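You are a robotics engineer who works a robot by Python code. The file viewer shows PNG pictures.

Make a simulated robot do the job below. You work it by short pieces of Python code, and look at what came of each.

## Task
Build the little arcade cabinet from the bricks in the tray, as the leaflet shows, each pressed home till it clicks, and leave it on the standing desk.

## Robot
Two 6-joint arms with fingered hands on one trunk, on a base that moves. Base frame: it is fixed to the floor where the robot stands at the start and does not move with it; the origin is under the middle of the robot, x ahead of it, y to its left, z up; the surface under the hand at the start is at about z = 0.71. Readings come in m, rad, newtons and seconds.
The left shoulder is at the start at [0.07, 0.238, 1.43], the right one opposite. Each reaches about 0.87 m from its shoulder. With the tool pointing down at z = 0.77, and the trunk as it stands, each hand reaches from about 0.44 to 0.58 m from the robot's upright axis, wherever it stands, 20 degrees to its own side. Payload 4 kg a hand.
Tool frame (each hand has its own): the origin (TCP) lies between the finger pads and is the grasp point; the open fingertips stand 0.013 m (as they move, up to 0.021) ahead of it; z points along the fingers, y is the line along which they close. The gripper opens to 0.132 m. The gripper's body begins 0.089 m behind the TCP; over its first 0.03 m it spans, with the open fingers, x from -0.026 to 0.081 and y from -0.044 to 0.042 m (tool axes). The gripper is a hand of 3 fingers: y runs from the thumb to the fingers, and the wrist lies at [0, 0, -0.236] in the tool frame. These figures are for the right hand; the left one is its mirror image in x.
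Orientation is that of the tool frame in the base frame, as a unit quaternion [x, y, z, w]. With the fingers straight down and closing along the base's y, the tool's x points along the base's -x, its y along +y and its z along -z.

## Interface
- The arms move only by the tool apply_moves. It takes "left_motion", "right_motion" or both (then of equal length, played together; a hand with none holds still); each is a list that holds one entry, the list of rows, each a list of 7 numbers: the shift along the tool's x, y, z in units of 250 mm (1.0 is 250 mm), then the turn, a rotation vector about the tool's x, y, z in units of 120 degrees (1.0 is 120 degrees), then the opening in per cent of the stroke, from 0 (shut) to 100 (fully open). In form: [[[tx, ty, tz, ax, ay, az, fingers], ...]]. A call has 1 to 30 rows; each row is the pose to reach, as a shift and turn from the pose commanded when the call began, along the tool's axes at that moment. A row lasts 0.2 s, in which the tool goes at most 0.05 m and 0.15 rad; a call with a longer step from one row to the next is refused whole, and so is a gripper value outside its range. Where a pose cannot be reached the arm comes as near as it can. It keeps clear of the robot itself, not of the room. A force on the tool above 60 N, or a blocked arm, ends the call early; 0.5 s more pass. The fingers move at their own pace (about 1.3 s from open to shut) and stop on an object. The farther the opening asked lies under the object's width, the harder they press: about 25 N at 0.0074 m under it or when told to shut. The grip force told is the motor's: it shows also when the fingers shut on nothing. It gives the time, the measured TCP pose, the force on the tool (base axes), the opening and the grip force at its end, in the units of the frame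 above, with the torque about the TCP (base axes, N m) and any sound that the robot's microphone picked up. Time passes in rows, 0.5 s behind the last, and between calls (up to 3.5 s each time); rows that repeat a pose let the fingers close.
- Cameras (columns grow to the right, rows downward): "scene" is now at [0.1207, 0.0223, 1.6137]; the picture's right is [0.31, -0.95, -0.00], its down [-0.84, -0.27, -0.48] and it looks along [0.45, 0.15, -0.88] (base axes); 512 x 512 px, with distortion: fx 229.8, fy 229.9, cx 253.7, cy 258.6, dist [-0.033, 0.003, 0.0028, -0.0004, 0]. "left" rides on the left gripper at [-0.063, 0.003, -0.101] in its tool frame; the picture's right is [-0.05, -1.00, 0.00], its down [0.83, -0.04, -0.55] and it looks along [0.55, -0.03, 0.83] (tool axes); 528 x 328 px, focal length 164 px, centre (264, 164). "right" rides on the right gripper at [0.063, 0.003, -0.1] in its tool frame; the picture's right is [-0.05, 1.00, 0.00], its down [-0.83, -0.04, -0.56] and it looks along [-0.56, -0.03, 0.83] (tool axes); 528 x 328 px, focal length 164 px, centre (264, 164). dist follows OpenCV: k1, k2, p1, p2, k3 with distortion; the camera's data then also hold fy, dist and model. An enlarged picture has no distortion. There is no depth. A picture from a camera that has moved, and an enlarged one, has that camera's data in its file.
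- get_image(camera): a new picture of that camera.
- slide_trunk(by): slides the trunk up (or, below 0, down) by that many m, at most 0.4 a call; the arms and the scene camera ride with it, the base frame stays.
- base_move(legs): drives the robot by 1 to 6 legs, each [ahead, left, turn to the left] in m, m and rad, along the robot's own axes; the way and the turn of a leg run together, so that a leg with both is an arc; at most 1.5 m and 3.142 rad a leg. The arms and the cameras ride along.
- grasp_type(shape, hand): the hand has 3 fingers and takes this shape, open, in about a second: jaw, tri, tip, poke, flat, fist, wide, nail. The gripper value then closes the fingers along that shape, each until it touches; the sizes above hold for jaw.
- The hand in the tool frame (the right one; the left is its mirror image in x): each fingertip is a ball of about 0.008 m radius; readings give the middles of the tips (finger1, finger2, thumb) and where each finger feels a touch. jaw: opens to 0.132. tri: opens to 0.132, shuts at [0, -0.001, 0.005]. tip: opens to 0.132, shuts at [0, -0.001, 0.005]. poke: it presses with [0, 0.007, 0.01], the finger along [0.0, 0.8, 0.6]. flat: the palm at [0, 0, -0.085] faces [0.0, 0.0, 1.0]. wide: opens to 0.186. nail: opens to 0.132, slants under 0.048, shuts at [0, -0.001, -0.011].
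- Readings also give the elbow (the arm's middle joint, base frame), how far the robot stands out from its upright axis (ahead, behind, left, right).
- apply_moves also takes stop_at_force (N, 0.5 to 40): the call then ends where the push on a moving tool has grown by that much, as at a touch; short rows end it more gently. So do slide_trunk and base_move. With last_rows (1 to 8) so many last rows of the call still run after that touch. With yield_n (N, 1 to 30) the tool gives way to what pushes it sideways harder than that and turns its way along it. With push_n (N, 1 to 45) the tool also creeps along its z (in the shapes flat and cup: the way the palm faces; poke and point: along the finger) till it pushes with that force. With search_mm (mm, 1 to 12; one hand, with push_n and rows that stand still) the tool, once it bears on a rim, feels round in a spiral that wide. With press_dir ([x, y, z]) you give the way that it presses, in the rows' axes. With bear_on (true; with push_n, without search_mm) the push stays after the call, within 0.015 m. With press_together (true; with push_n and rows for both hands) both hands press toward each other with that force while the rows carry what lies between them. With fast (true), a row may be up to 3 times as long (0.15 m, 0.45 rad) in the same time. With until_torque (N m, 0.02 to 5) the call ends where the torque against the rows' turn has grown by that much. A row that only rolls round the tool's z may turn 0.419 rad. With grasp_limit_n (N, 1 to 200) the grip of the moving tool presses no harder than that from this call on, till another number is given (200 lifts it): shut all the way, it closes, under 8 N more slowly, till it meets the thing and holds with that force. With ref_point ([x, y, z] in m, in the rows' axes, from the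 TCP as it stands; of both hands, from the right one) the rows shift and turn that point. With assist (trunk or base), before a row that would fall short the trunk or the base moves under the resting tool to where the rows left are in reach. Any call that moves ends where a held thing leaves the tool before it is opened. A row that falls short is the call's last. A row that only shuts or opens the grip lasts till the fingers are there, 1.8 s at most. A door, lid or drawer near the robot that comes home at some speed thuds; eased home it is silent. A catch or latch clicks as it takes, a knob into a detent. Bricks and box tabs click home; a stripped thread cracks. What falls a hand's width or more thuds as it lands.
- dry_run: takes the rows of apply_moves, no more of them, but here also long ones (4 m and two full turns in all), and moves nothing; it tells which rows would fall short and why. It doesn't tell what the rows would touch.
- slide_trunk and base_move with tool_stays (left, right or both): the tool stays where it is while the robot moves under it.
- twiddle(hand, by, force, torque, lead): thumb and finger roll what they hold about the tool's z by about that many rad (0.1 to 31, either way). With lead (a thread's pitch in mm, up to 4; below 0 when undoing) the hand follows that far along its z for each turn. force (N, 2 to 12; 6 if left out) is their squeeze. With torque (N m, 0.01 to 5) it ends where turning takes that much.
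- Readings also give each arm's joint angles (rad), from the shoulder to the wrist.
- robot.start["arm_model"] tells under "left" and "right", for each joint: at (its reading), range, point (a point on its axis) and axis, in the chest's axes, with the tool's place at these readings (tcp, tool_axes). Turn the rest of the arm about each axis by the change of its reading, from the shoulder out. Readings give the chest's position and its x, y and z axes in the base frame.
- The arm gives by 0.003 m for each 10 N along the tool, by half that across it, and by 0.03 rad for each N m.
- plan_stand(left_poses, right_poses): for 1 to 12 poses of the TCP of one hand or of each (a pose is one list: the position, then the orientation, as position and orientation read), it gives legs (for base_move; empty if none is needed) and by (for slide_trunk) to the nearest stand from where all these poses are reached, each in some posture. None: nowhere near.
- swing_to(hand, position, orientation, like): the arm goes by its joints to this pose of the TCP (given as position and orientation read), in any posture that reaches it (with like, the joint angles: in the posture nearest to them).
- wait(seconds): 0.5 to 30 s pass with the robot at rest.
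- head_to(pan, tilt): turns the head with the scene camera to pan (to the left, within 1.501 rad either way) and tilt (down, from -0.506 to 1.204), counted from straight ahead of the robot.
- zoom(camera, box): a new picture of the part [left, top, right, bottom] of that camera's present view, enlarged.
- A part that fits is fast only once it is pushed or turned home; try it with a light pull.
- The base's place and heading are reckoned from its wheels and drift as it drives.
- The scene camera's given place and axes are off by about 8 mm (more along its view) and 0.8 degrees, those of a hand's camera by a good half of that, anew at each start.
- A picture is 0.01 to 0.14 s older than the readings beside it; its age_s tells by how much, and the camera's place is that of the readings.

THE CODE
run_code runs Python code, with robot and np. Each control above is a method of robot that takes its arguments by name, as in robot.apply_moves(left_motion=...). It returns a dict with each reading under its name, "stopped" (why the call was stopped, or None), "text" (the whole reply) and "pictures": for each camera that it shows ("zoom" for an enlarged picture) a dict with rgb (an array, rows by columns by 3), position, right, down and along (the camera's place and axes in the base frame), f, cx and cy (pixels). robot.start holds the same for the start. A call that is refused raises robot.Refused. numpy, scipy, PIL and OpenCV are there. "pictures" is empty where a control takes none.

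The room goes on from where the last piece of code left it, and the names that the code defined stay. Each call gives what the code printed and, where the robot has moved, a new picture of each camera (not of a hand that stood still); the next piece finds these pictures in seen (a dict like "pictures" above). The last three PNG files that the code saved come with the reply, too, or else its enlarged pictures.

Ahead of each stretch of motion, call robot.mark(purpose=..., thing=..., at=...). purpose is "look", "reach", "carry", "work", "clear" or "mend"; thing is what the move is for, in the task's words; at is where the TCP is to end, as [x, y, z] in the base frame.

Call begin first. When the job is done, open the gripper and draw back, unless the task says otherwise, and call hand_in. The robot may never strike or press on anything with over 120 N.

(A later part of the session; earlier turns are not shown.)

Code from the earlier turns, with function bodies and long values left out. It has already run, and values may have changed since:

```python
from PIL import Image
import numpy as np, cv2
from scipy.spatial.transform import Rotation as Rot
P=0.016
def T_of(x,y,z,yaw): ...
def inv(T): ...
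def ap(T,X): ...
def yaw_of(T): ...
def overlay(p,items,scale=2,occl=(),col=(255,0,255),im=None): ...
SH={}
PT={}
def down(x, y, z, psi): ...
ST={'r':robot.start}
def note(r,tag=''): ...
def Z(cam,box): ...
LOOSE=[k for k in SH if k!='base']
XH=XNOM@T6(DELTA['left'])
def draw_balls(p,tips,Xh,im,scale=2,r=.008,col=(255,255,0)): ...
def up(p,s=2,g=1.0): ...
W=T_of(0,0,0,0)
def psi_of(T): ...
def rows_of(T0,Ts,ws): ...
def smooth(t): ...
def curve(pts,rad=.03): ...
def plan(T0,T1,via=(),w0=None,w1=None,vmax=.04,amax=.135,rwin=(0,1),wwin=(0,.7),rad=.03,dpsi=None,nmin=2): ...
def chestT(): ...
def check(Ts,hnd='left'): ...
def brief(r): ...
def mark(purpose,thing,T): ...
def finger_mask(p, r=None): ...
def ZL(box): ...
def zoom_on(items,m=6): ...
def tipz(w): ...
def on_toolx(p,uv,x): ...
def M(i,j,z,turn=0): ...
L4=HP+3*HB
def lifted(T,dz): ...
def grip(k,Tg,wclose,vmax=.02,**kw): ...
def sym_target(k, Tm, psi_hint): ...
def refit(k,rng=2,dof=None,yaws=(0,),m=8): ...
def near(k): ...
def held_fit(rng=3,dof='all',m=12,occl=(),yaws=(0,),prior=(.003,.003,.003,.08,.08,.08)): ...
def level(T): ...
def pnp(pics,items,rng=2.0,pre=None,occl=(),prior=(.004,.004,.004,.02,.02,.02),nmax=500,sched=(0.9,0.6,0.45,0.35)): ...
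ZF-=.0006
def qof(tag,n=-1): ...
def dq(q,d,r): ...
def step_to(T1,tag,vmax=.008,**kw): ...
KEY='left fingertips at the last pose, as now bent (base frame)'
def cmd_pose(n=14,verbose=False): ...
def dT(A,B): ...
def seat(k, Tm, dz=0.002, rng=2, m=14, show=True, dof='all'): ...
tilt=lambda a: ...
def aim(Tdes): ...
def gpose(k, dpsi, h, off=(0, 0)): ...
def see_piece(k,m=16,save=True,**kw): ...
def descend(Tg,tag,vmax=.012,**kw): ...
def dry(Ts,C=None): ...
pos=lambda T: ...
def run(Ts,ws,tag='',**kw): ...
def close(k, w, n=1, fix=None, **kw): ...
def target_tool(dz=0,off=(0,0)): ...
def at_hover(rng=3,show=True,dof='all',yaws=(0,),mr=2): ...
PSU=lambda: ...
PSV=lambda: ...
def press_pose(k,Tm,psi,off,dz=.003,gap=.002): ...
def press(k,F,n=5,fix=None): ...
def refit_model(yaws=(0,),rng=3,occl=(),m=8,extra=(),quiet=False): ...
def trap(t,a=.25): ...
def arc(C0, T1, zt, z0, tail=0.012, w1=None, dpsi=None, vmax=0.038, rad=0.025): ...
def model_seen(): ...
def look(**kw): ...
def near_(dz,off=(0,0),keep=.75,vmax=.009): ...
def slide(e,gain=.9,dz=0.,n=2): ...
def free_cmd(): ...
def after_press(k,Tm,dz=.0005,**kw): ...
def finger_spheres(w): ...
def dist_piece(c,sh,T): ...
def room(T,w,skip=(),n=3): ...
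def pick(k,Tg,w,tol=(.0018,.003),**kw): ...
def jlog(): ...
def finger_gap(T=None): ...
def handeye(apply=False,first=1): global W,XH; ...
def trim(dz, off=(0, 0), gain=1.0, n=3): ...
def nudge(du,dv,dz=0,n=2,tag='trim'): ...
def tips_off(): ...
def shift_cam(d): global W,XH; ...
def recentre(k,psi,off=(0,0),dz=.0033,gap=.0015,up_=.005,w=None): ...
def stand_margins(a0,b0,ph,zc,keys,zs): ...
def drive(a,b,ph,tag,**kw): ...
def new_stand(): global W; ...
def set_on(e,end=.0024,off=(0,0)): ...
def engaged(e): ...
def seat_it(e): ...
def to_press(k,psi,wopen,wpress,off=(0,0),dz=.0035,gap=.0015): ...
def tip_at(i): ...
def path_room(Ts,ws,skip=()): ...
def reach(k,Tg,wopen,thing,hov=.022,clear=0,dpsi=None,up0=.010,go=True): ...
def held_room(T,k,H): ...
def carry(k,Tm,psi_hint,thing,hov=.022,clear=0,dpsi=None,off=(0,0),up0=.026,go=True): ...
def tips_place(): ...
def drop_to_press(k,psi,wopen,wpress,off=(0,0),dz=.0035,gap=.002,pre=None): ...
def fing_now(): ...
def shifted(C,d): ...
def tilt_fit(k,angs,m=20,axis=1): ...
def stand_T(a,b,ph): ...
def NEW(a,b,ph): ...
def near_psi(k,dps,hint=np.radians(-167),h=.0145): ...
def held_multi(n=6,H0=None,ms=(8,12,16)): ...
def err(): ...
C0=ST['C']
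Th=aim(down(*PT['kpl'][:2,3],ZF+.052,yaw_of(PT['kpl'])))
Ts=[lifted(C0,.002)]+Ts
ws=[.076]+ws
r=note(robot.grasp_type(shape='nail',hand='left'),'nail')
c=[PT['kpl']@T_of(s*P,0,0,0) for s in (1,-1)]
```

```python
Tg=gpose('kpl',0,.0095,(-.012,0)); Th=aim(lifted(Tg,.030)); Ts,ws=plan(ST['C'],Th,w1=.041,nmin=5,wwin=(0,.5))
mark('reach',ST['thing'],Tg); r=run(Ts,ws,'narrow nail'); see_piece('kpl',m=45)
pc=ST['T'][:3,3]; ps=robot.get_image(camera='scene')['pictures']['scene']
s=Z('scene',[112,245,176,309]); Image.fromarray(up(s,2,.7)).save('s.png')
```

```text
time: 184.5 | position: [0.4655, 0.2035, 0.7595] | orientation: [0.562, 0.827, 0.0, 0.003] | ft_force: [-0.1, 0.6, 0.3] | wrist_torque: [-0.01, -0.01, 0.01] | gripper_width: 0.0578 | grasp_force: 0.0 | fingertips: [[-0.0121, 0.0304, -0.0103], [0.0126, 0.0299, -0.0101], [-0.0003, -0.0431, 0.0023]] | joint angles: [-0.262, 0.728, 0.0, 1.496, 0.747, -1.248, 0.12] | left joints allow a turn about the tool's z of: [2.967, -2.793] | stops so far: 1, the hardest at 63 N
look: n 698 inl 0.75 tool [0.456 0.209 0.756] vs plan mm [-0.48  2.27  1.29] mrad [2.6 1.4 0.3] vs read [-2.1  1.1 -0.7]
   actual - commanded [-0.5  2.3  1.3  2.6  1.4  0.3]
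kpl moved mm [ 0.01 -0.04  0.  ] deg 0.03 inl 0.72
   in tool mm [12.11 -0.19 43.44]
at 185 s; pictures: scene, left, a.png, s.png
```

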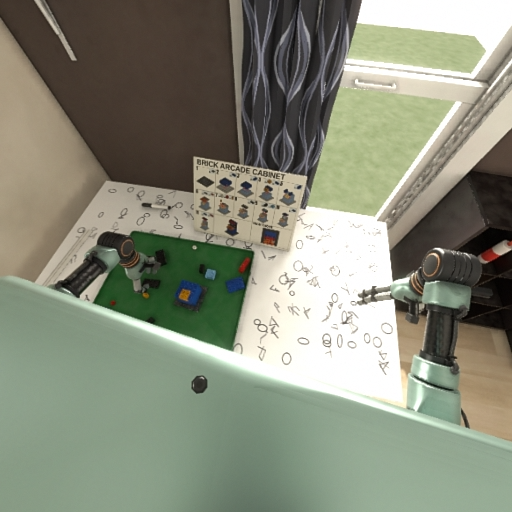

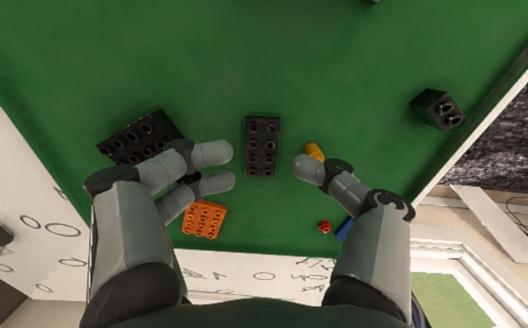

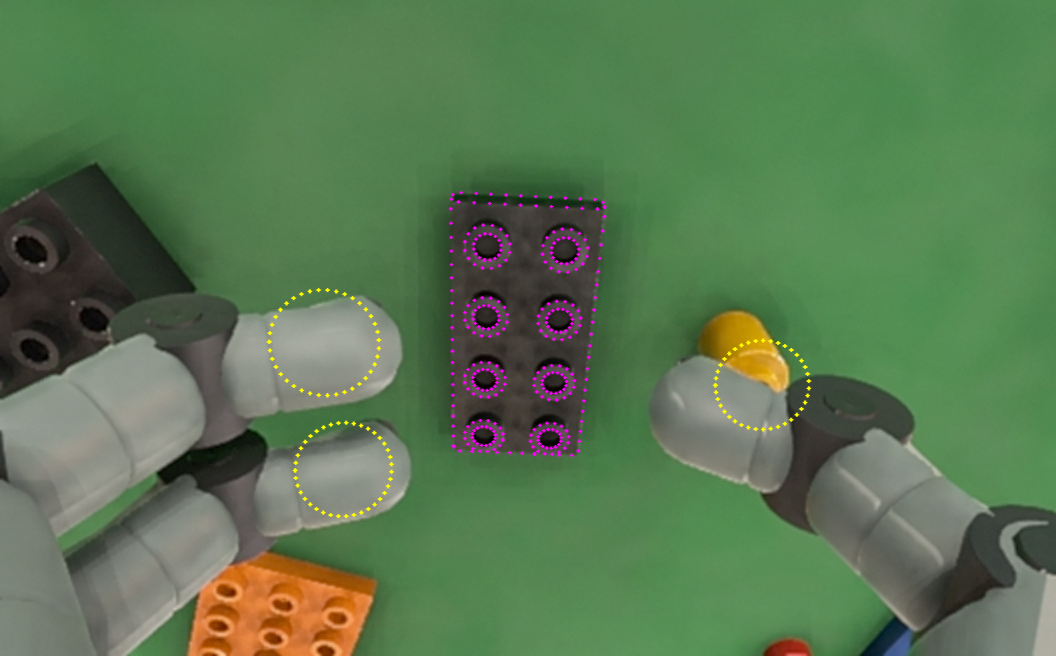

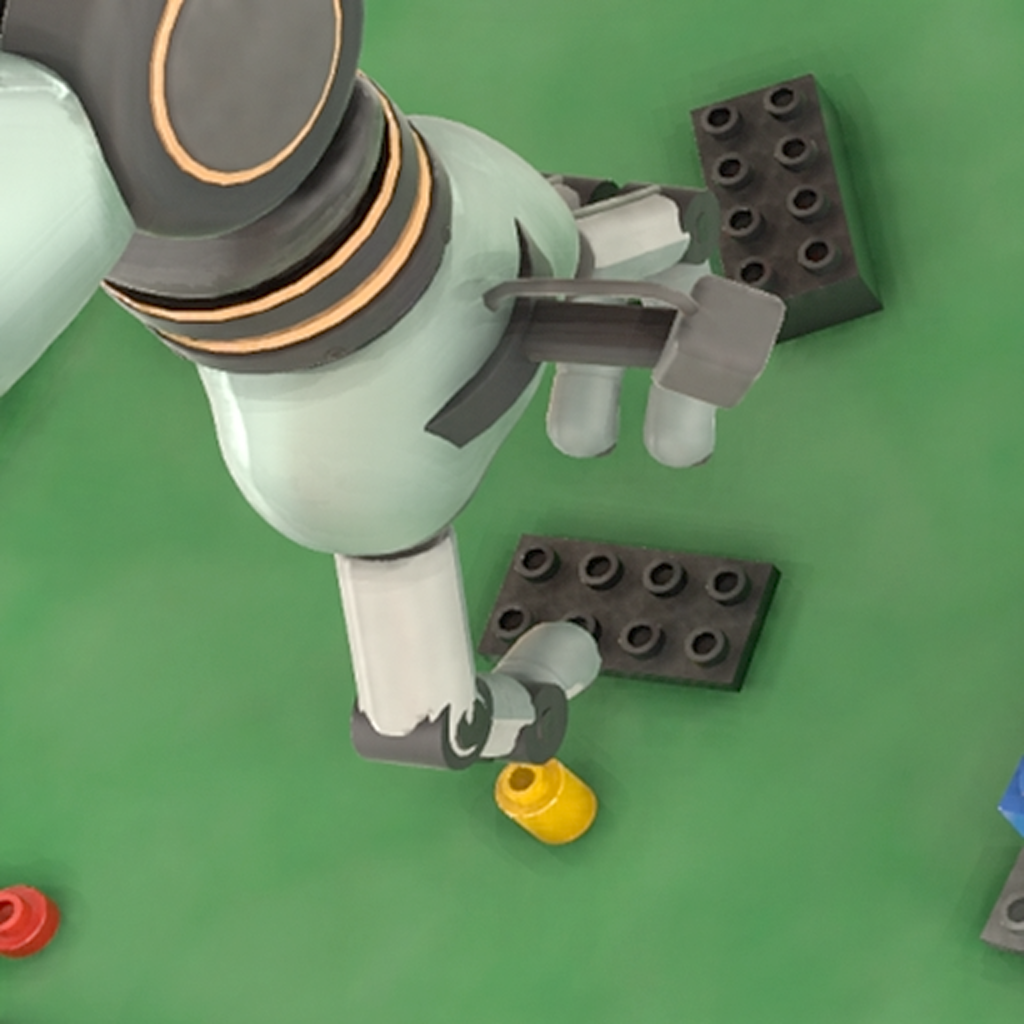

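```python
g=robot.get_image(camera='left'); print(g['text'][:600])
d=robot.dry_run(left_motion=[[[0,0,0,0,0,0,.041/.132*100]]]); print(d['text']); tp=np.array(d[KEY]); print((ap(inv(ST['C'])@W,tp)*1000).round(1))
a=Z('left',[70,90,270,290]); b=Z('left',[260,100,460,300]); Image.fromarray(up(a,2,.7)).save('a.png'); Image.fromarray(up(b,2,.7)).save('b.png')
```

```text
taken
every row is in reach
left fingertips at the last pose, as now bent (base frame): [[0.493, 0.201, 0.77], [0.483, 0.223, 0.77], [0.436, 0.192, 0.765]]
[[-12.7  26.  -12.3]
 [ 11.5  24.8 -12.5]
 [  0.  -30.3  -7.6]]
at 185 s; pictures: scene, a.png, b.png
```

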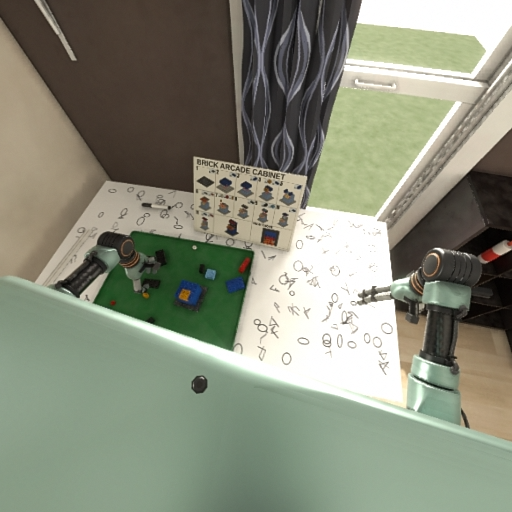

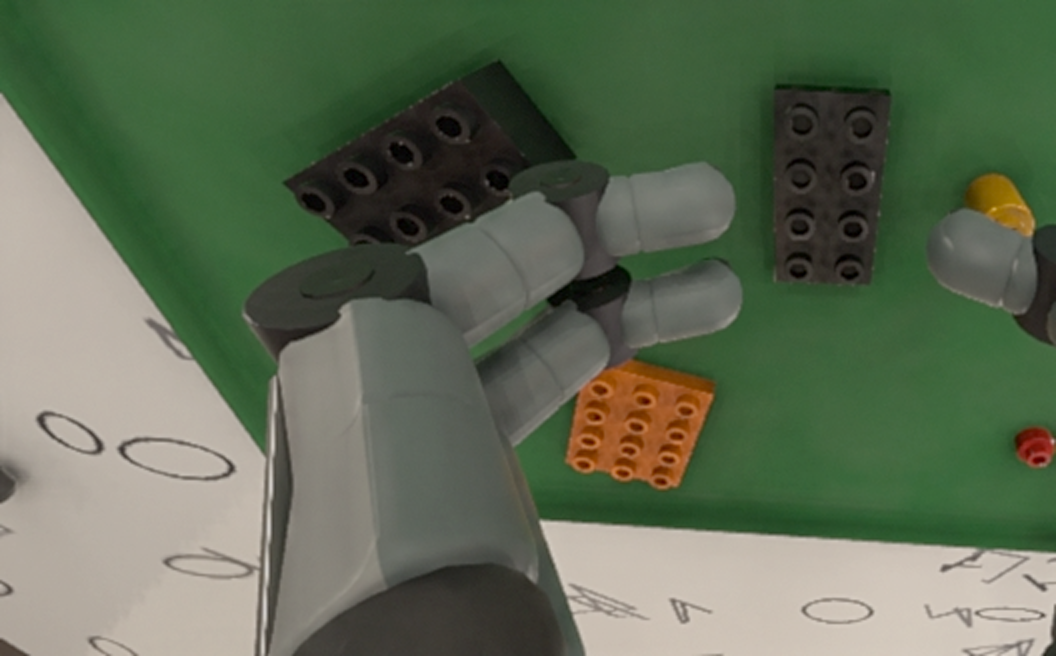

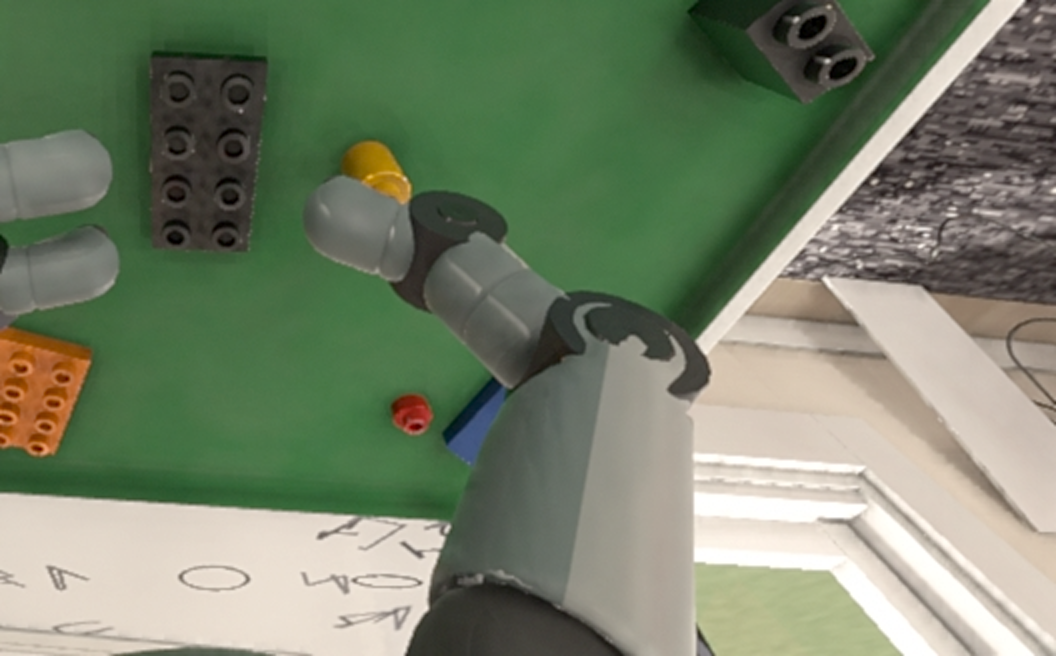

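```python
def tool_pt(p,px,x):
    # the point on the ray of pixel px (2x picture) that lies at tool x
    Rc=np.c_[p['right'],p['down'],p['along']]; d=Rc@np.array([(px[0]/2-p['cx'])/p['f'],(px[1]/2-p['cy'])/p['f'],1])
    g0=robot.get_image(camera='left')['pictures']['left']; R0=np.c_[g0['right'],g0['down'],g0['along']]; dc=R0.T@d
    dt=XH[:3,:3]@dc; o=XH[:3,3]; return ((o+dt*(x-o[0])/dt[0])*1000).round(1)
print(XH.round(3))
for nm,p,px,x in (('f tip',a,(695,200),-.012),('f dip',a,(560,182),-.021),('f pip',a,(337,285),-.0225),('t tip',b,(345,218),0),('t dip',b,(457,215),-.010),('t pip',b,(635,335),-.0115)): print(nm,tool_pt(p,px,x))
for k in ['kbr','yrd']: print(k,(ap(inv(PT['kpl'])@PT[k],np.array([[x*SH[k][0]*P/2,y*SH[k][1]*P/2,0] for x in(-1,1) for y in (-1,1)]))[:,:2]*1000).round(0).tolist())
print((inv(ST['T'])@PT['kpl']).round(2))
```

```text
[[-0.053  0.836  0.547 -0.065]
 [-0.999 -0.041 -0.034  0.002]
 [-0.006 -0.548  0.836 -0.104]
 [ 0.     0.     0.     1.   ]]
f tip [-12.   26.8 -10.2]
f dip [-21.   46.1 -22.1]
f pip [-22.5  58.7 -53.2]
t tip [  0.  -30.8  -6.3]
t dip [-10.  -47.9 -18.8]
t pip [-11.5 -60.5 -50.5]
kbr [[-24.0, 130.0], [4.0, 145.0], [7.0, 74.0], [35.0, 89.0]]
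yrd [[-9.0, -58.0], [-8.0, -42.0], [7.0, -59.0], [8.0, -43.0]]
[[-1.    0.   -0.    0.01]
 [ 0.    1.    0.   -0.  ]
 [ 0.    0.   -1.    0.04]
 [ 0.    0.    0.    1.  ]]
at 185 s; pictures: none, as the robot has not moved
```

```python
def Rx(a): T=np.eye(4); T[:3,:3]=Rot.from_rotvec([a,0,0]).as_matrix(); return T
def nail_pose(k,psi,x,y,z,tilt,rot=0): return down(*PT[k][:2,3],ZF+z,psi)@T_of(x,0,0,rot)@T_of(0,y,0,0)@Rx(tilt)
Tg=nail_pose('kpl',yaw_of(PT['kpl']),-.018,.0014,-.001,.10,np.radians(-4))
for nm,pt in (('t tip',(0,-.0303,-.0076)),('t dip',(0,-.048,-.019)),('f tip',(-.012,.0254,-.0124)),('f tip',(.012,.0254,-.0124)),('f dip',(-.012,.046,-.022))):
    X_=ap(Tg,np.array(pt)); print(nm,(ap(inv(PT['kpl']),X_)*1000).round(1),'to yrd axis %.1f'%(1000*np.linalg.norm(X_[:2]-PT['yrd'][:2,3])))
A=aim(lifted(Tg,.0085)); C0=ST['C']; Ts,ws=plan(C0,A,via=[lifted(A,.024)[:3,3]],vmax=.011,rad=.006,rwin=(0,.5))
mark('reach',ST['thing'],Tg); r=run(Ts,ws,'down nail'); see_piece('kpl',m=30)
print((ap(inv(PT['kpl'])@ST['T'],np.array(r['left_fingertips']+[[0,-.048,-.019]]))*1000).round(1))
```

```text
t tip [ 20.  -27.9   9.6] to yrd axis 30.0
t dip [ 21.1 -44.4  22.7] to yrd axis 22.2
f tip [28.  28.7  8.8] to yrd axis 83.7
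f tip [ 4.1 27.   8.8] to yrd axis 77.2
f dip [26.5 50.1 16.3] to yrd axis 103.7
time: 186.4 | position: [0.469, 0.197, 0.721] | orientation: [0.534, 0.844, -0.043, -0.026] | ft_force: [0.7, -0.1, -0.9] | wrist_torque: [0.02, 0.01, 0.0] | gripper_width: 0.0398 | grasp_force: 0.0 | fingertips: [[-0.0117, 0.0278, -0.0109], [0.0128, 0.0294, -0.0108], [0.0003, -0.0299, -0.0124]] | joint angles: [-0.105, 0.597, 0.0, 1.278, 0.646, -1.323, 0.066] | left joints allow a turn about the tool's z of: [2.967, -2.793] | stops so far: 1, the hardest at 63 N
look: n 597 inl 0.82 tool [0.459 0.203 0.72 ] vs plan mm [-1.29  1.39  0.91] mrad [ 1.2 -0.5 -3. ] vs read [-1.9  1.4  0.4]
   actual - commanded [-1.3  1.4  0.9  1.2 -0.5 -3. ]
kpl moved mm [ 0.05 -0.04  0.  ] deg -0.12 inl 0.76
   in tool mm [18.35  1.64  6.95]
[[ 28.   29.8  15.2]
 [  3.5  29.7  14.9]
 [ 20.  -28.2  22.4]
 [ 21.5 -45.5  30.8]]
at 186 s; pictures: scene, left, a.png
```

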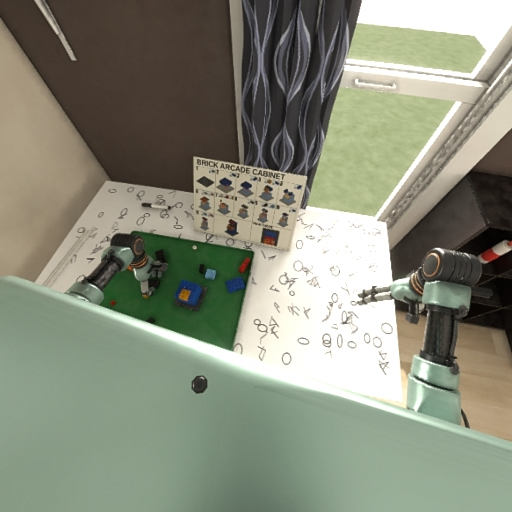

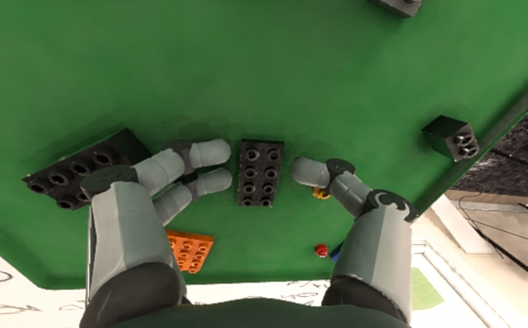

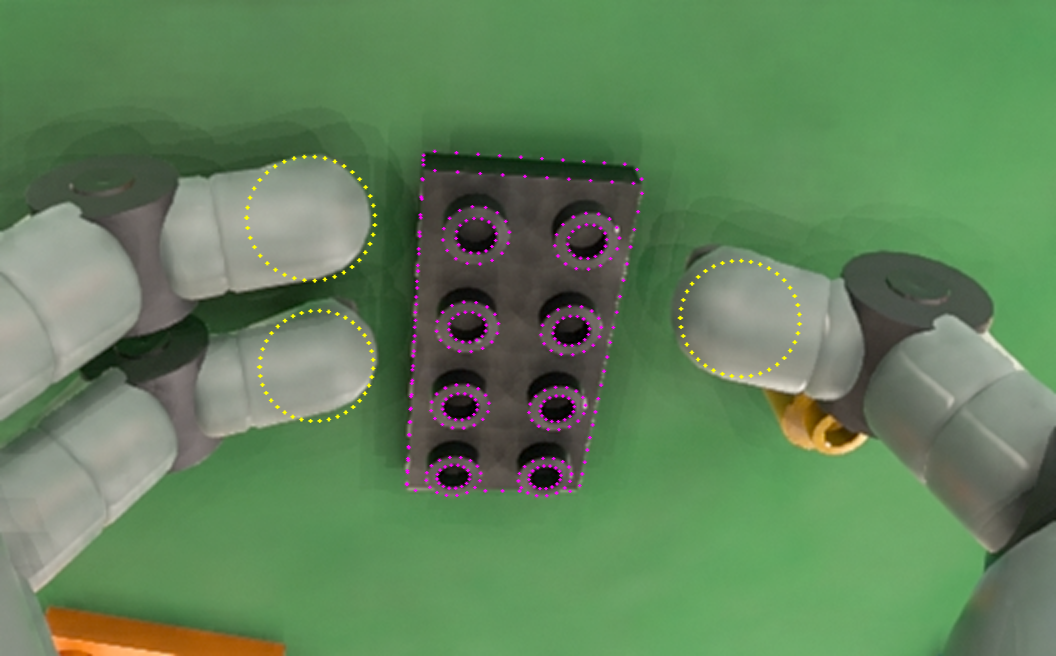

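```python
Tg=nail_pose('kpl',yaw_of(PT['kpl']),-.018,.0006,.0005,-.01,np.radians(-4))
Ts,ws=plan(ST['C'],aim(Tg),vmax=.004,amax=.06,rwin=(0,.8)); r=run(Ts,ws,'down nail',quiet=True)
r=run([ST['C']]*2,[ST['w']]*2,'nails down',push_n=3); see_piece('kpl',m=30)
print((ap(inv(PT['kpl'])@ST['T'],np.array(r['left_fingertips']+[[0,-.05,-.019]]))*1000).round(1))
```

```text
time: 188.2 | position: [0.4668, 0.1987, 0.7133] | orientation: [0.534, 0.845, 0.002, 0.002] | ft_force: [0.0, -0.1, -0.3] | mean force: [0.38, 0.03, -0.04] | wrist_torque: [0.02, 0.0, -0.02] | gripper_width: 0.0398 | grasp_force: 0.1 | fingertips: [[-0.0117, 0.0278, -0.0109], [0.0128, 0.0294, -0.0108], [0.0003, -0.0299, -0.0124]] | joint angles: [-0.183, 0.609, 0.0, 1.33, 0.651, -1.185, 0.094] | left joints allow a turn about the tool's z of: [2.967, -2.793] | stops so far: 1, the hardest at 63 N
look: n 574 inl 0.84 tool [0.459 0.204 0.712] vs plan mm [-0.25  1.79  1.01] mrad [-2.2 -0.5  1.3] vs read [-1.4  1.3  0.1]
   actual - commanded [-1.3  2.1  0.6 -6.7  5.5 -0.4]
kpl moved mm [ 0.03 -0.06  0.  ] deg 0.11 inl 0.78
   in tool mm [17.46  0.38 -1.08]
[[ 27.2  29.3  10.1]
 [  2.7  29.2   9.9]
 [ 19.1 -29.1  11.2]
 [ 20.8 -49.2  17.7]]
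at 188 s; pictures: scene, left, a.png
```

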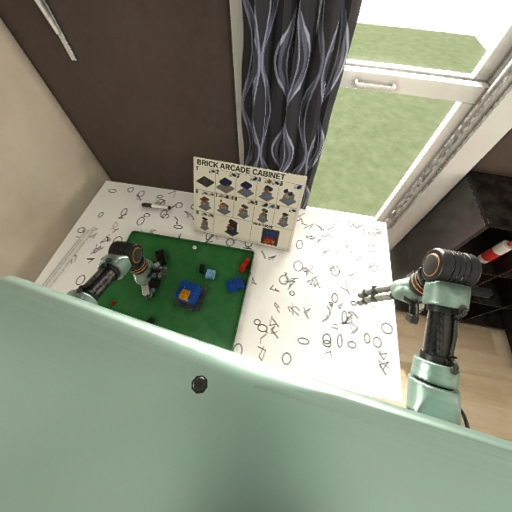

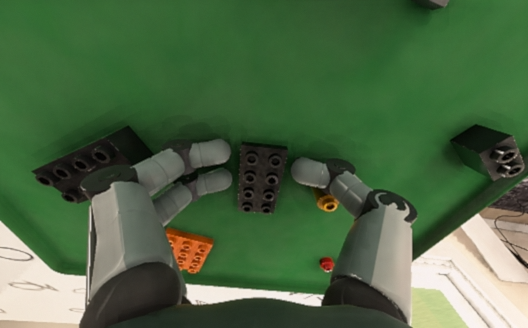

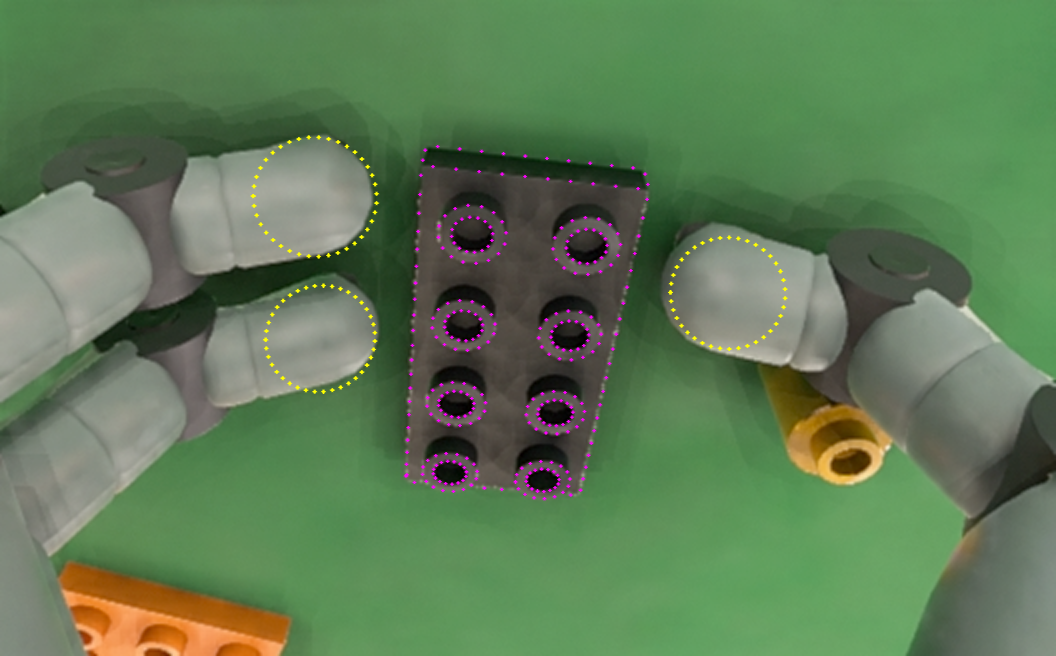

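```python
r=run([ST['C']]*4,[ST['w']]*4,'nails down',push_n=3); see_piece('kpl',m=30)
print((ap(inv(PT['kpl'])@ST['T'],np.array(r['left_fingertips']+[[0,-.05,-.019]]))*1000).round(1))
```

```text
time: 189.2 | position: [0.468, 0.1985, 0.7119] | orientation: [0.535, 0.845, 0.003, 0.003] | ft_force: [0.0, 0.7, 3.3] | mean force: [-0.1, -0.01, 1.2] | wrist_torque: [0.02, -0.07, -0.03] | gripper_width: 0.0401 | grasp_force: 0.1 | fingertips: [[-0.0117, 0.0278, -0.0109], [0.0125, 0.0269, -0.0117], [0.0003, -0.0299, -0.0124]] | touch: [[-0.0104, 0.0242, -0.0029], [0.012, 0.0242, -0.0038], [0.0, -0.0296, -0.0026]] | joint angles: [-0.18, 0.602, 0.0, 1.319, 0.648, -1.178, 0.089] | left joints allow a turn about the tool's z of: [2.967, -2.793] | stops so far: 1, the hardest at 63 N
look: n 563 inl 0.86 tool [0.459 0.204 0.71 ] vs plan mm [-0.85  1.64  0.46] mrad [-1.3 -0.   2.3] vs read [-0.9  1.4  0.3]
   actual - commanded [-1.   1.5  2.2 -3.6 -0.5  1.2]
kpl moved mm [0.03 0.   0.  ] deg -0.06 inl 0.76
   in tool mm [18.02  0.02 -3.02]
[[ 27.7  29.7   8.2]
 [  3.7  27.1   8.9]
 [ 19.7 -28.7   9.2]
 [ 21.3 -48.8  15.7]]
at 189 s; pictures: scene, a.png
```

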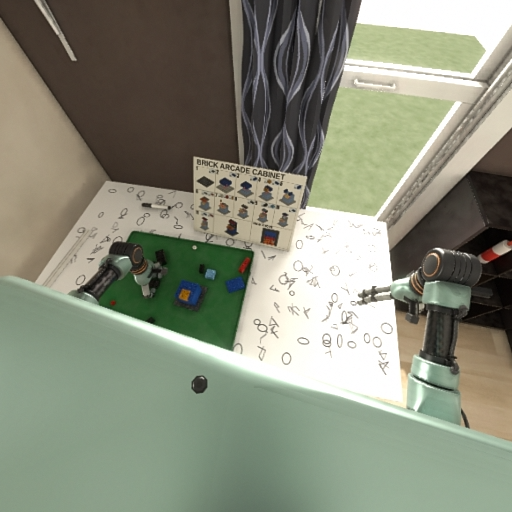

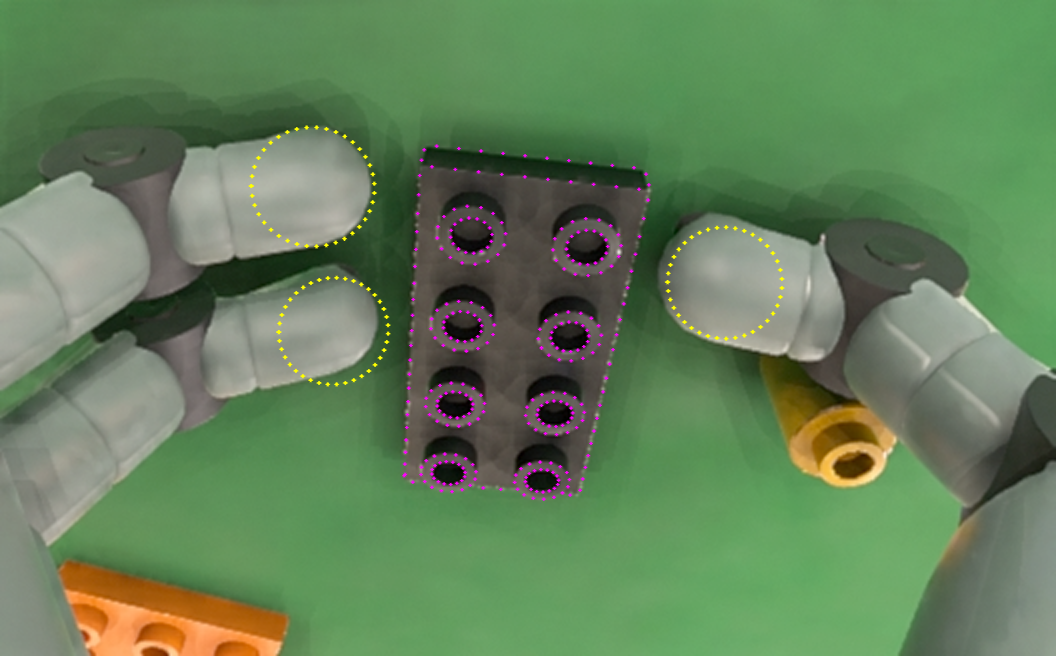

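```python
r=close('kpl',.0,push_n=3,grasp_limit_n=5)
print((ap(inv(ST['H']),np.array(r['left_fingertips']))*1000).round(1))
```

```text
time: 189.9 | position: [0.4677, 0.1988, 0.7117] | orientation: [0.534, 0.845, 0.002, 0.002] | ft_force: [-0.7, 0.0, 4.7] | wrist_torque: [0.03, 0.02, 0.0] | gripper_width: 0.0312 | grasp_force: 0.1 | fingertips: [[-0.0112, 0.0202, -0.0111], [0.0114, 0.0229, -0.0109], [0.0004, -0.024, -0.012]] | touch: [[-0.0114, 0.0164, -0.0039], [0.0122, 0.0172, -0.0031], [0.0001, -0.0233, -0.0039]] | joint angles: [-0.178, 0.602, 0.0, 1.318, 0.648, -1.182, 0.089] | left joints allow a turn about the tool's z of: [2.967, -2.793] | stops so far: 1, the hardest at 63 N
look: n 253 inl 0.85 tool [0.459 0.204 0.709] vs plan mm [-0.29  0.26 -0.29] mrad [-0.1  2.1  0.3] vs read [-1.3  1.  -0.2]
   actual - commanded [-0.6  1.7  1.5 -4.8 -1.4 -5.7]
held kpl in tool mm [17.69 -0.43 -3.53] change [ 0.03 -0.59 -0.24] mrad [  0.  -1. -39.] up [-0.     0.001] inl 0.88 sd [0.13 0.03 0.15 2.72 2.19 1.09]
[[ 28.3  21.4   7.7]
 [  5.6  23.5   7.5]
 [ 18.  -23.1   8.3]]
at 190 s; pictures: scene, left, a.png
```

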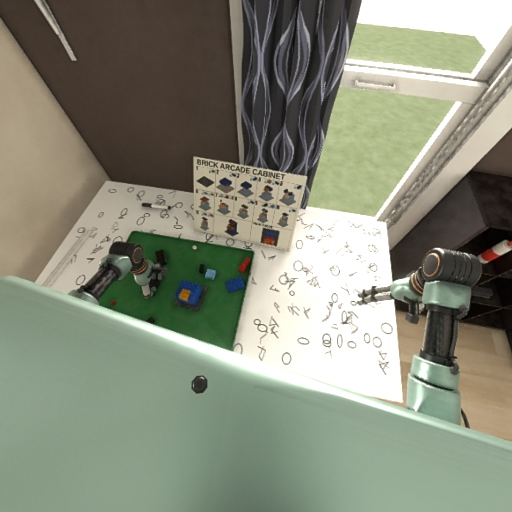

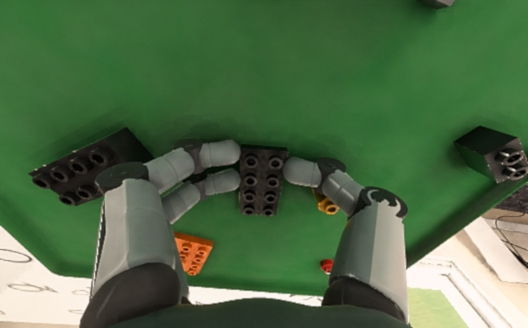

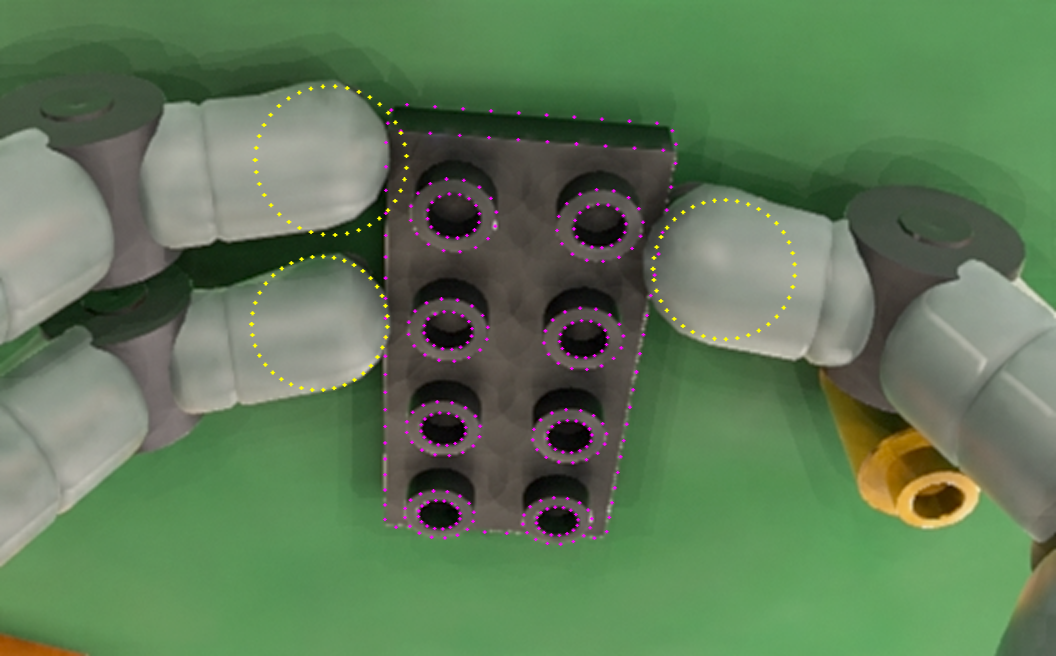

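```python
C0=ST['C']; Ts=[C0]+[lifted(C0,z) for z in (.004,.012,.020,.028)]
mark('carry',ST['thing'],PT['base']@M(2.5,3.5,L4)); r=run(Ts,[0.]*5,'lift kpl'); f=look(); T,inf,p=held_fit(rng=3,m=16)
print((ap(inv(ST['H']),np.array(r['left_fingertips']))*1000).round(1),'plate z',T[2,3]-ZF)
Image.fromarray(draw_balls(p,np.array(ST['r']['left_fingertips']),XH,overlay(p,[(SH['kpl'],T)],im=up(p,2,.75)))).save('a.png')
```

```text
time: 191.3 | position: [0.4662, 0.2003, 0.7376] | orientation: [0.534, 0.845, 0.001, 0.002] | ft_force: [-0.6, -0.2, -0.1] | wrist_torque: [0.03, 0.02, -0.02] | gripper_width: 0.0226 | grasp_force: 4.8 | fingertips: [[-0.0128, 0.0179, -0.0091], [0.0122, 0.0184, -0.0109], [0.0006, -0.0244, -0.0108]] | touch: [[-0.012, 0.0137, -0.0044], [0.0103, 0.0128, -0.0038], [-0.0009, -0.0176, -0.0032]] | joint angles: [-0.227, 0.665, 0.0, 1.426, 0.691, -1.225, 0.148] | left joints allow a turn about the tool's z of: [3.142, -2.793] | stops so far: 1, the hardest at 63 N
look: n 330 inl 0.78 tool [0.457 0.206 0.735] vs plan mm [-2.29  3.18 -0.64] mrad [-3.1 -0.2 -6. ] vs read [-1.3  1.2  0.2]
   actual - commanded [-2.3  3.2 -0.6 -3.1 -0.2 -6. ]
held kpl in tool mm [18.45 -2.27 -1.93] change [ 0.76 -1.84  1.6 ] mrad [-18.  22. -38.] up [-0.005 -0.028] inl 0.83 sd [0.14 0.02 0.16 3.04 2.44 1.1 ]
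[[ 31.3  20.    7.7]
 [  6.2  20.7   8.9]
 [ 17.4 -22.2   9.5]] plate z 0.02453507979492553
at 191 s; pictures: scene, left, a.png
```

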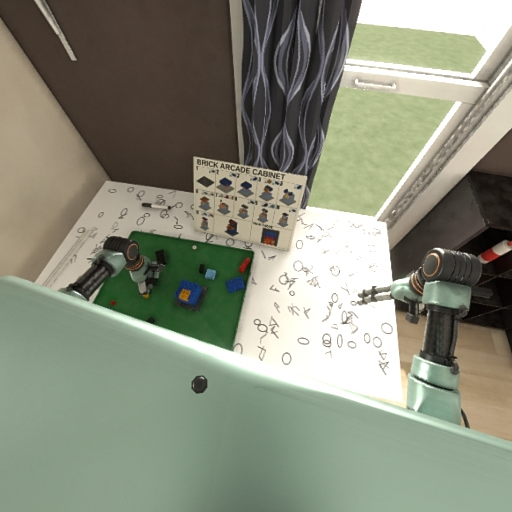

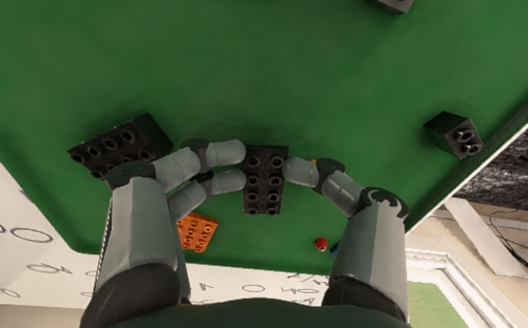

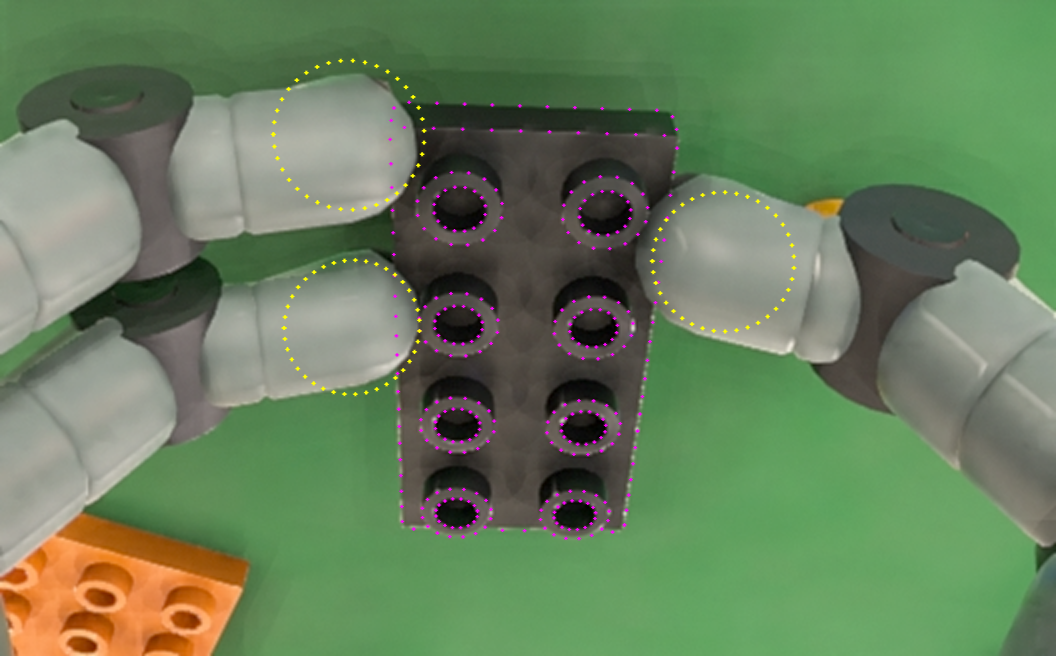

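```python
_fs=finger_spheres; ST['shape']='nail'
def finger_spheres(w):
    if ST['shape']!='nail' or w>.048: return _fs(w)
    y=w/2+.0085; out=[]
    for x in (-.012,.012): out+=[((x,y,-.011),.0085),((x,y+.010,-.0155),.0085),((x,y+.020,-.021),.0095),((x,y+.027,-.037),.0105)]
    return out+[((0,-y-.001,-.012),.0095),((0,-y-.011,-.0155),.0095),((0,-y-.021,-.020),.0105),((0,-y-.028,-.036),.012)]
r=carry('kpl',M(2.5,3.5,L4),PSV(),ST['thing'],hov=.014,up0=.02,clear=.80)
if r: e=at_hover(mr=4); tips_place()
```

```text
rows 9 least room: fingers ('c2', 11.4) piece ('b5', 10.0) psi -78
time: 193.6 | position: [0.5093, 0.0412, 0.7912] | orientation: [0.631, 0.776, -0.012, 0.006] | ft_force: [0.7, 0.1, 0.2] | wrist_torque: [0.0, -0.02, 0.0] | gripper_width: 0.0225 | grasp_force: 4.8 | fingertips: [[-0.0128, 0.0179, -0.0091], [0.0122, 0.0184, -0.0109], [0.0006, -0.0244, -0.0108]] | touch: [[-0.0132, 0.0129, -0.0039], [0.0121, 0.013, -0.0039], [-0.001, -0.018, -0.003]] | joint angles: [-0.236, 0.325, 0.0, 1.834, 0.339, -1.593, 0.086] | left joints allow a turn about the tool's z of: [2.967, -2.793] | stops so far: 1, the hardest at 63 N
look: n 880 inl 0.76 tool [0.502 0.047 0.789] vs plan mm [-4.23  3.97 -0.46] mrad [ 2.  -2.7 -5.2] vs read [-1.   1.3 -0.3]
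   actual - commanded [-4.2  4.  -0.5  2.  -2.7 -5.2]
held kpl in tool mm [18.1  -2.33 -2.23] change [-0.35 -0.06 -0.3 ] mrad [ 4. -3.  1.] up [0.001 0.002] inl 0.85 sd [0.13 0.02 0.14 2.67 2.25 0.98]
model moved mm [-0.01  0.    0.  ] deg 0.07 inl 0.69
piece vs target (u,v,z): mm [-4.04 -3.6  13.87] mrad [-1. -2. -8.]
tips from the place [[27.0, 16.2, 21.2], [2.0, 17.1, 22.5], [12.9, -25.9, 23.0]]
at 194 s; pictures: scene, left, a.png
```

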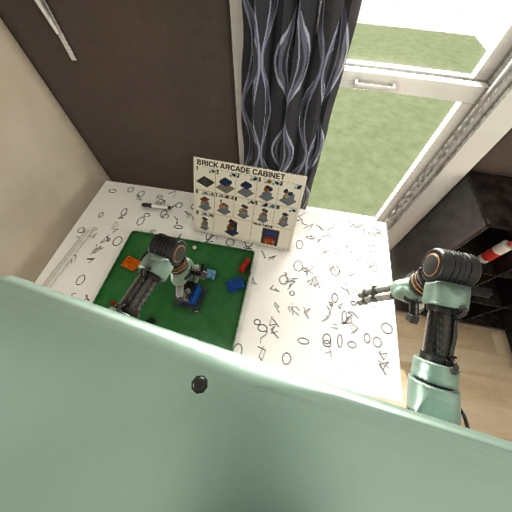

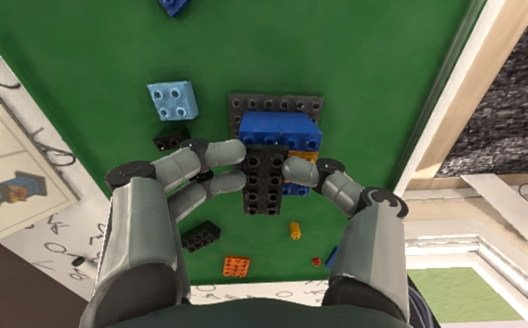

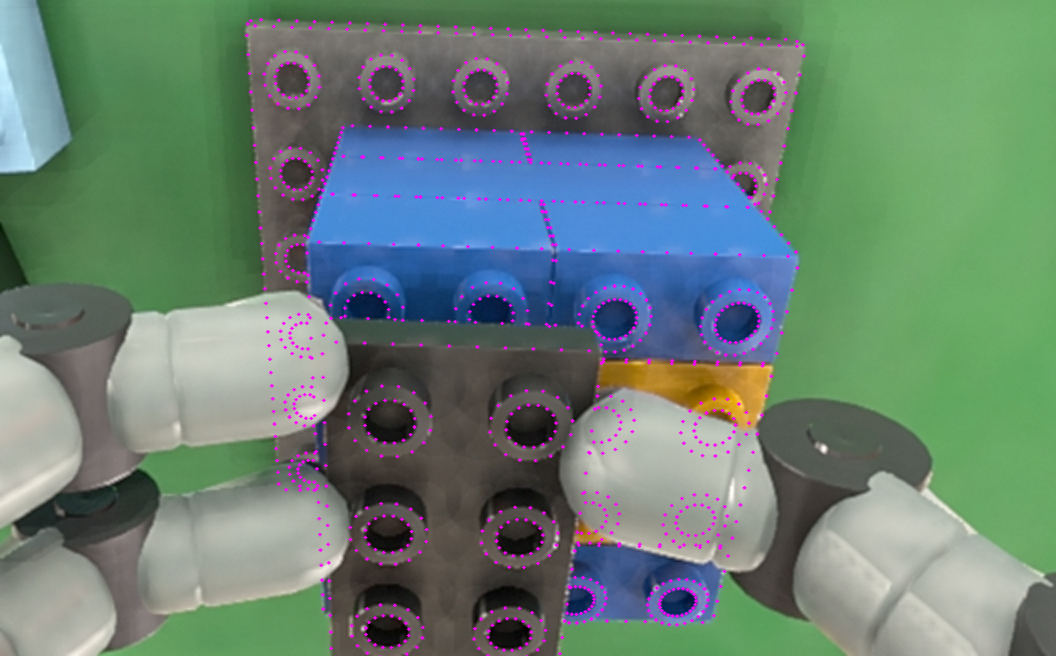

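```python
r=near_(.0072,keep=1.,vmax=.004); e=at_hover(); tips_place()
```

```text
time: 194.7 | position: [0.5167, 0.0367, 0.7841] | orientation: [0.627, 0.779, -0.012, 0.006] | ft_force: [0.4, 0.8, 0.0] | wrist_torque: [0.01, 0.0, 0.01] | gripper_width: 0.0223 | grasp_force: 5.2 | fingertips: [[-0.0119, 0.0192, -0.0099], [0.012, 0.0191, -0.0111], [0.0003, -0.0237, -0.0116]] | touch: [[-0.0112, 0.0136, -0.0047], [0.0115, 0.0147, -0.0045], [-0.001, -0.0176, -0.003]] | joint angles: [-0.215, 0.291, 0.0, 1.803, 0.309, -1.585, 0.079] | left joints allow a turn about the tool's z of: [2.967, -2.793] | stops so far: 1, the hardest at 63 N
look: n 715 inl 0.77 tool [0.509 0.042 0.782] vs plan mm [-2.32  2.51 -0.56] mrad [ 1.  -0.2 -2.6] vs read [-1.2  1.2  0.5]
   actual - commanded [-2.3  2.5 -0.6  1.  -0.2 -2.6]
held kpl in tool mm [18.28 -1.97 -2.25] change [ 0.18  0.35 -0.03] mrad [18.  1.  1.] up [0.02  0.004] inl 0.83 sd [0.13 0.02 0.14 2.74 2.23 0.96]
model moved mm [-0.01  0.04  0.  ] deg 0.06 inl 0.69
piece vs target (u,v,z): mm [1.74 1.85 7.12] mrad [-20.   0.   0.]
tips from the place [[31.9, 22.9, 15.2], [8.0, 23.0, 15.9], [19.4, -19.9, 17.1]]
at 195 s; pictures: scene, left, a.png
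```

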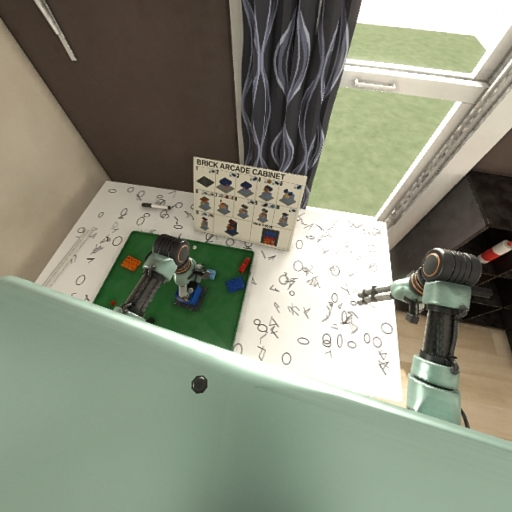

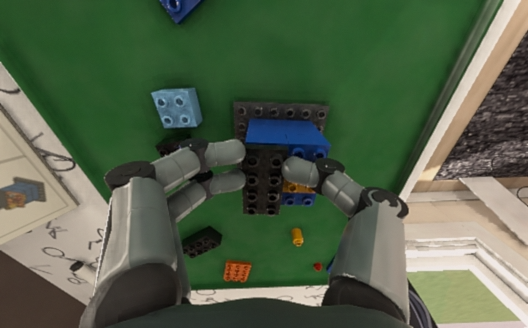

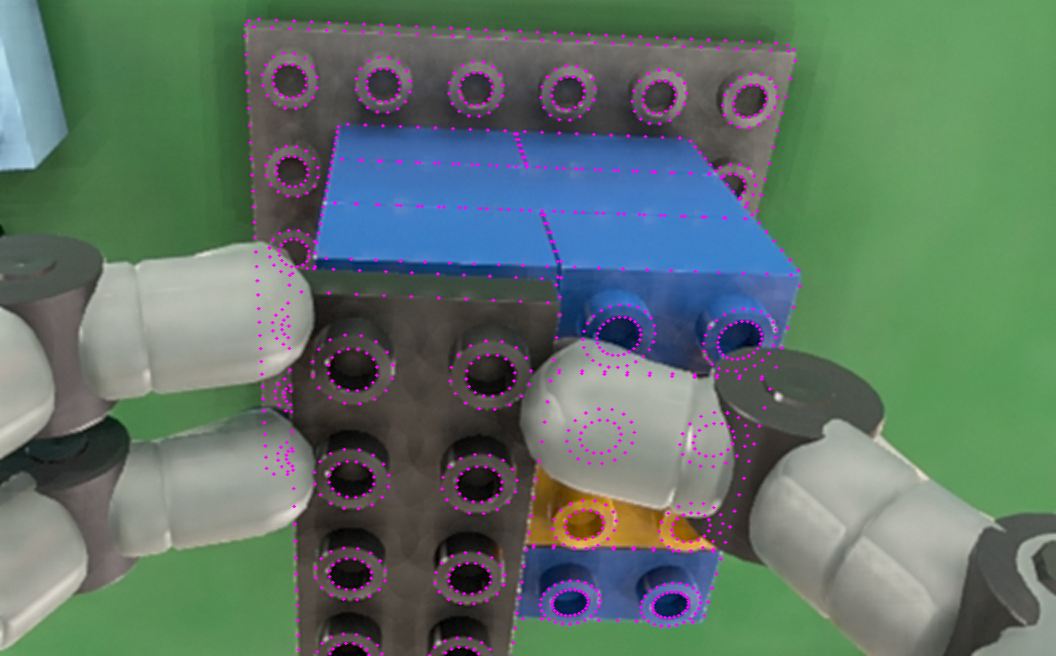

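```python
def settle(e,dz,gain=.8,n=3):
    # corrects the side error and the lean, and ends dz above home
    Rm=PT['base'][:3,:3]; C1=ST['C'].copy(); C1[:3,3]+=Rm@np.array([-e[0]*gain,-e[1]*gain,0])
    if np.abs(e[3:]).max()>.014:
        piv=(ST['T']@ST['H'])[:3,3]; Rr=Rot.from_rotvec(-Rm@e[3:]*.8).as_matrix(); C1[:3,:3]=Rr@C1[:3,:3]; C1[:3,3]+=(Rr-np.eye(3))@(ST['T'][:3,3]-piv)
    Ts=[lifted(C1,(dz-e[2])*s) for s in np.linspace(.3,1,n)]; mark('work',ST['thing'],target_tool(0)); return run(Ts,[ST['w']]*n,'set '+ST['held'])
r=settle(e,.0042,gain=.75); e=at_hover(); tips_place()
```

```text
time: 195.6 | position: [0.5158, 0.0369, 0.7844] | orientation: [0.628, 0.778, -0.004, 0.01] | ft_force: [-0.3, -0.5, -0.1] | wrist_torque: [-0.01, -0.01, -0.02] | gripper_width: 0.0226 | grasp_force: 5.1 | fingertips: [[-0.0119, 0.0192, -0.0099], [0.012, 0.0191, -0.0111], [0.0003, -0.0237, -0.0116]] | touch: [[-0.0113, 0.0142, -0.004], [0.0113, 0.0137, -0.0038], [-0.0007, -0.0183, -0.0029]] | joint angles: [-0.23, 0.291, 0.0, 1.813, 0.302, -1.566, 0.08] | left joints allow a turn about the tool's z of: [2.967, -2.793] | stops so far: 1, the hardest at 63 N
look: n 703 inl 0.75 tool [0.508 0.042 0.781] vs plan mm [-1.83  1.76  1.39] mrad [ 6.8  1.2 -2.8] vs read [-1.6  1.1 -0.9]
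   actual - commanded [-1.8  1.8  1.4  6.8  1.2 -2.8]
held kpl in tool mm [18.38 -1.96 -2.14] change [0.1  0.02 0.11] mrad [-1.  1.  0.] up [ 0.005 -0.006] inl 0.86 sd [0.12 0.02 0.14 2.73 2.21 0.98]
model moved mm [ 0.02 -0.01  0.  ] deg -0.00 inl 0.66
piece vs target (u,v,z): mm [1.17 0.77 6.13] mrad [-3.  7. -1.]
tips from the place [[31.5, 21.7, 14.5], [7.5, 21.7, 15.3], [19.0, -21.1, 15.7]]
at 196 s; pictures: scene, a.png
```

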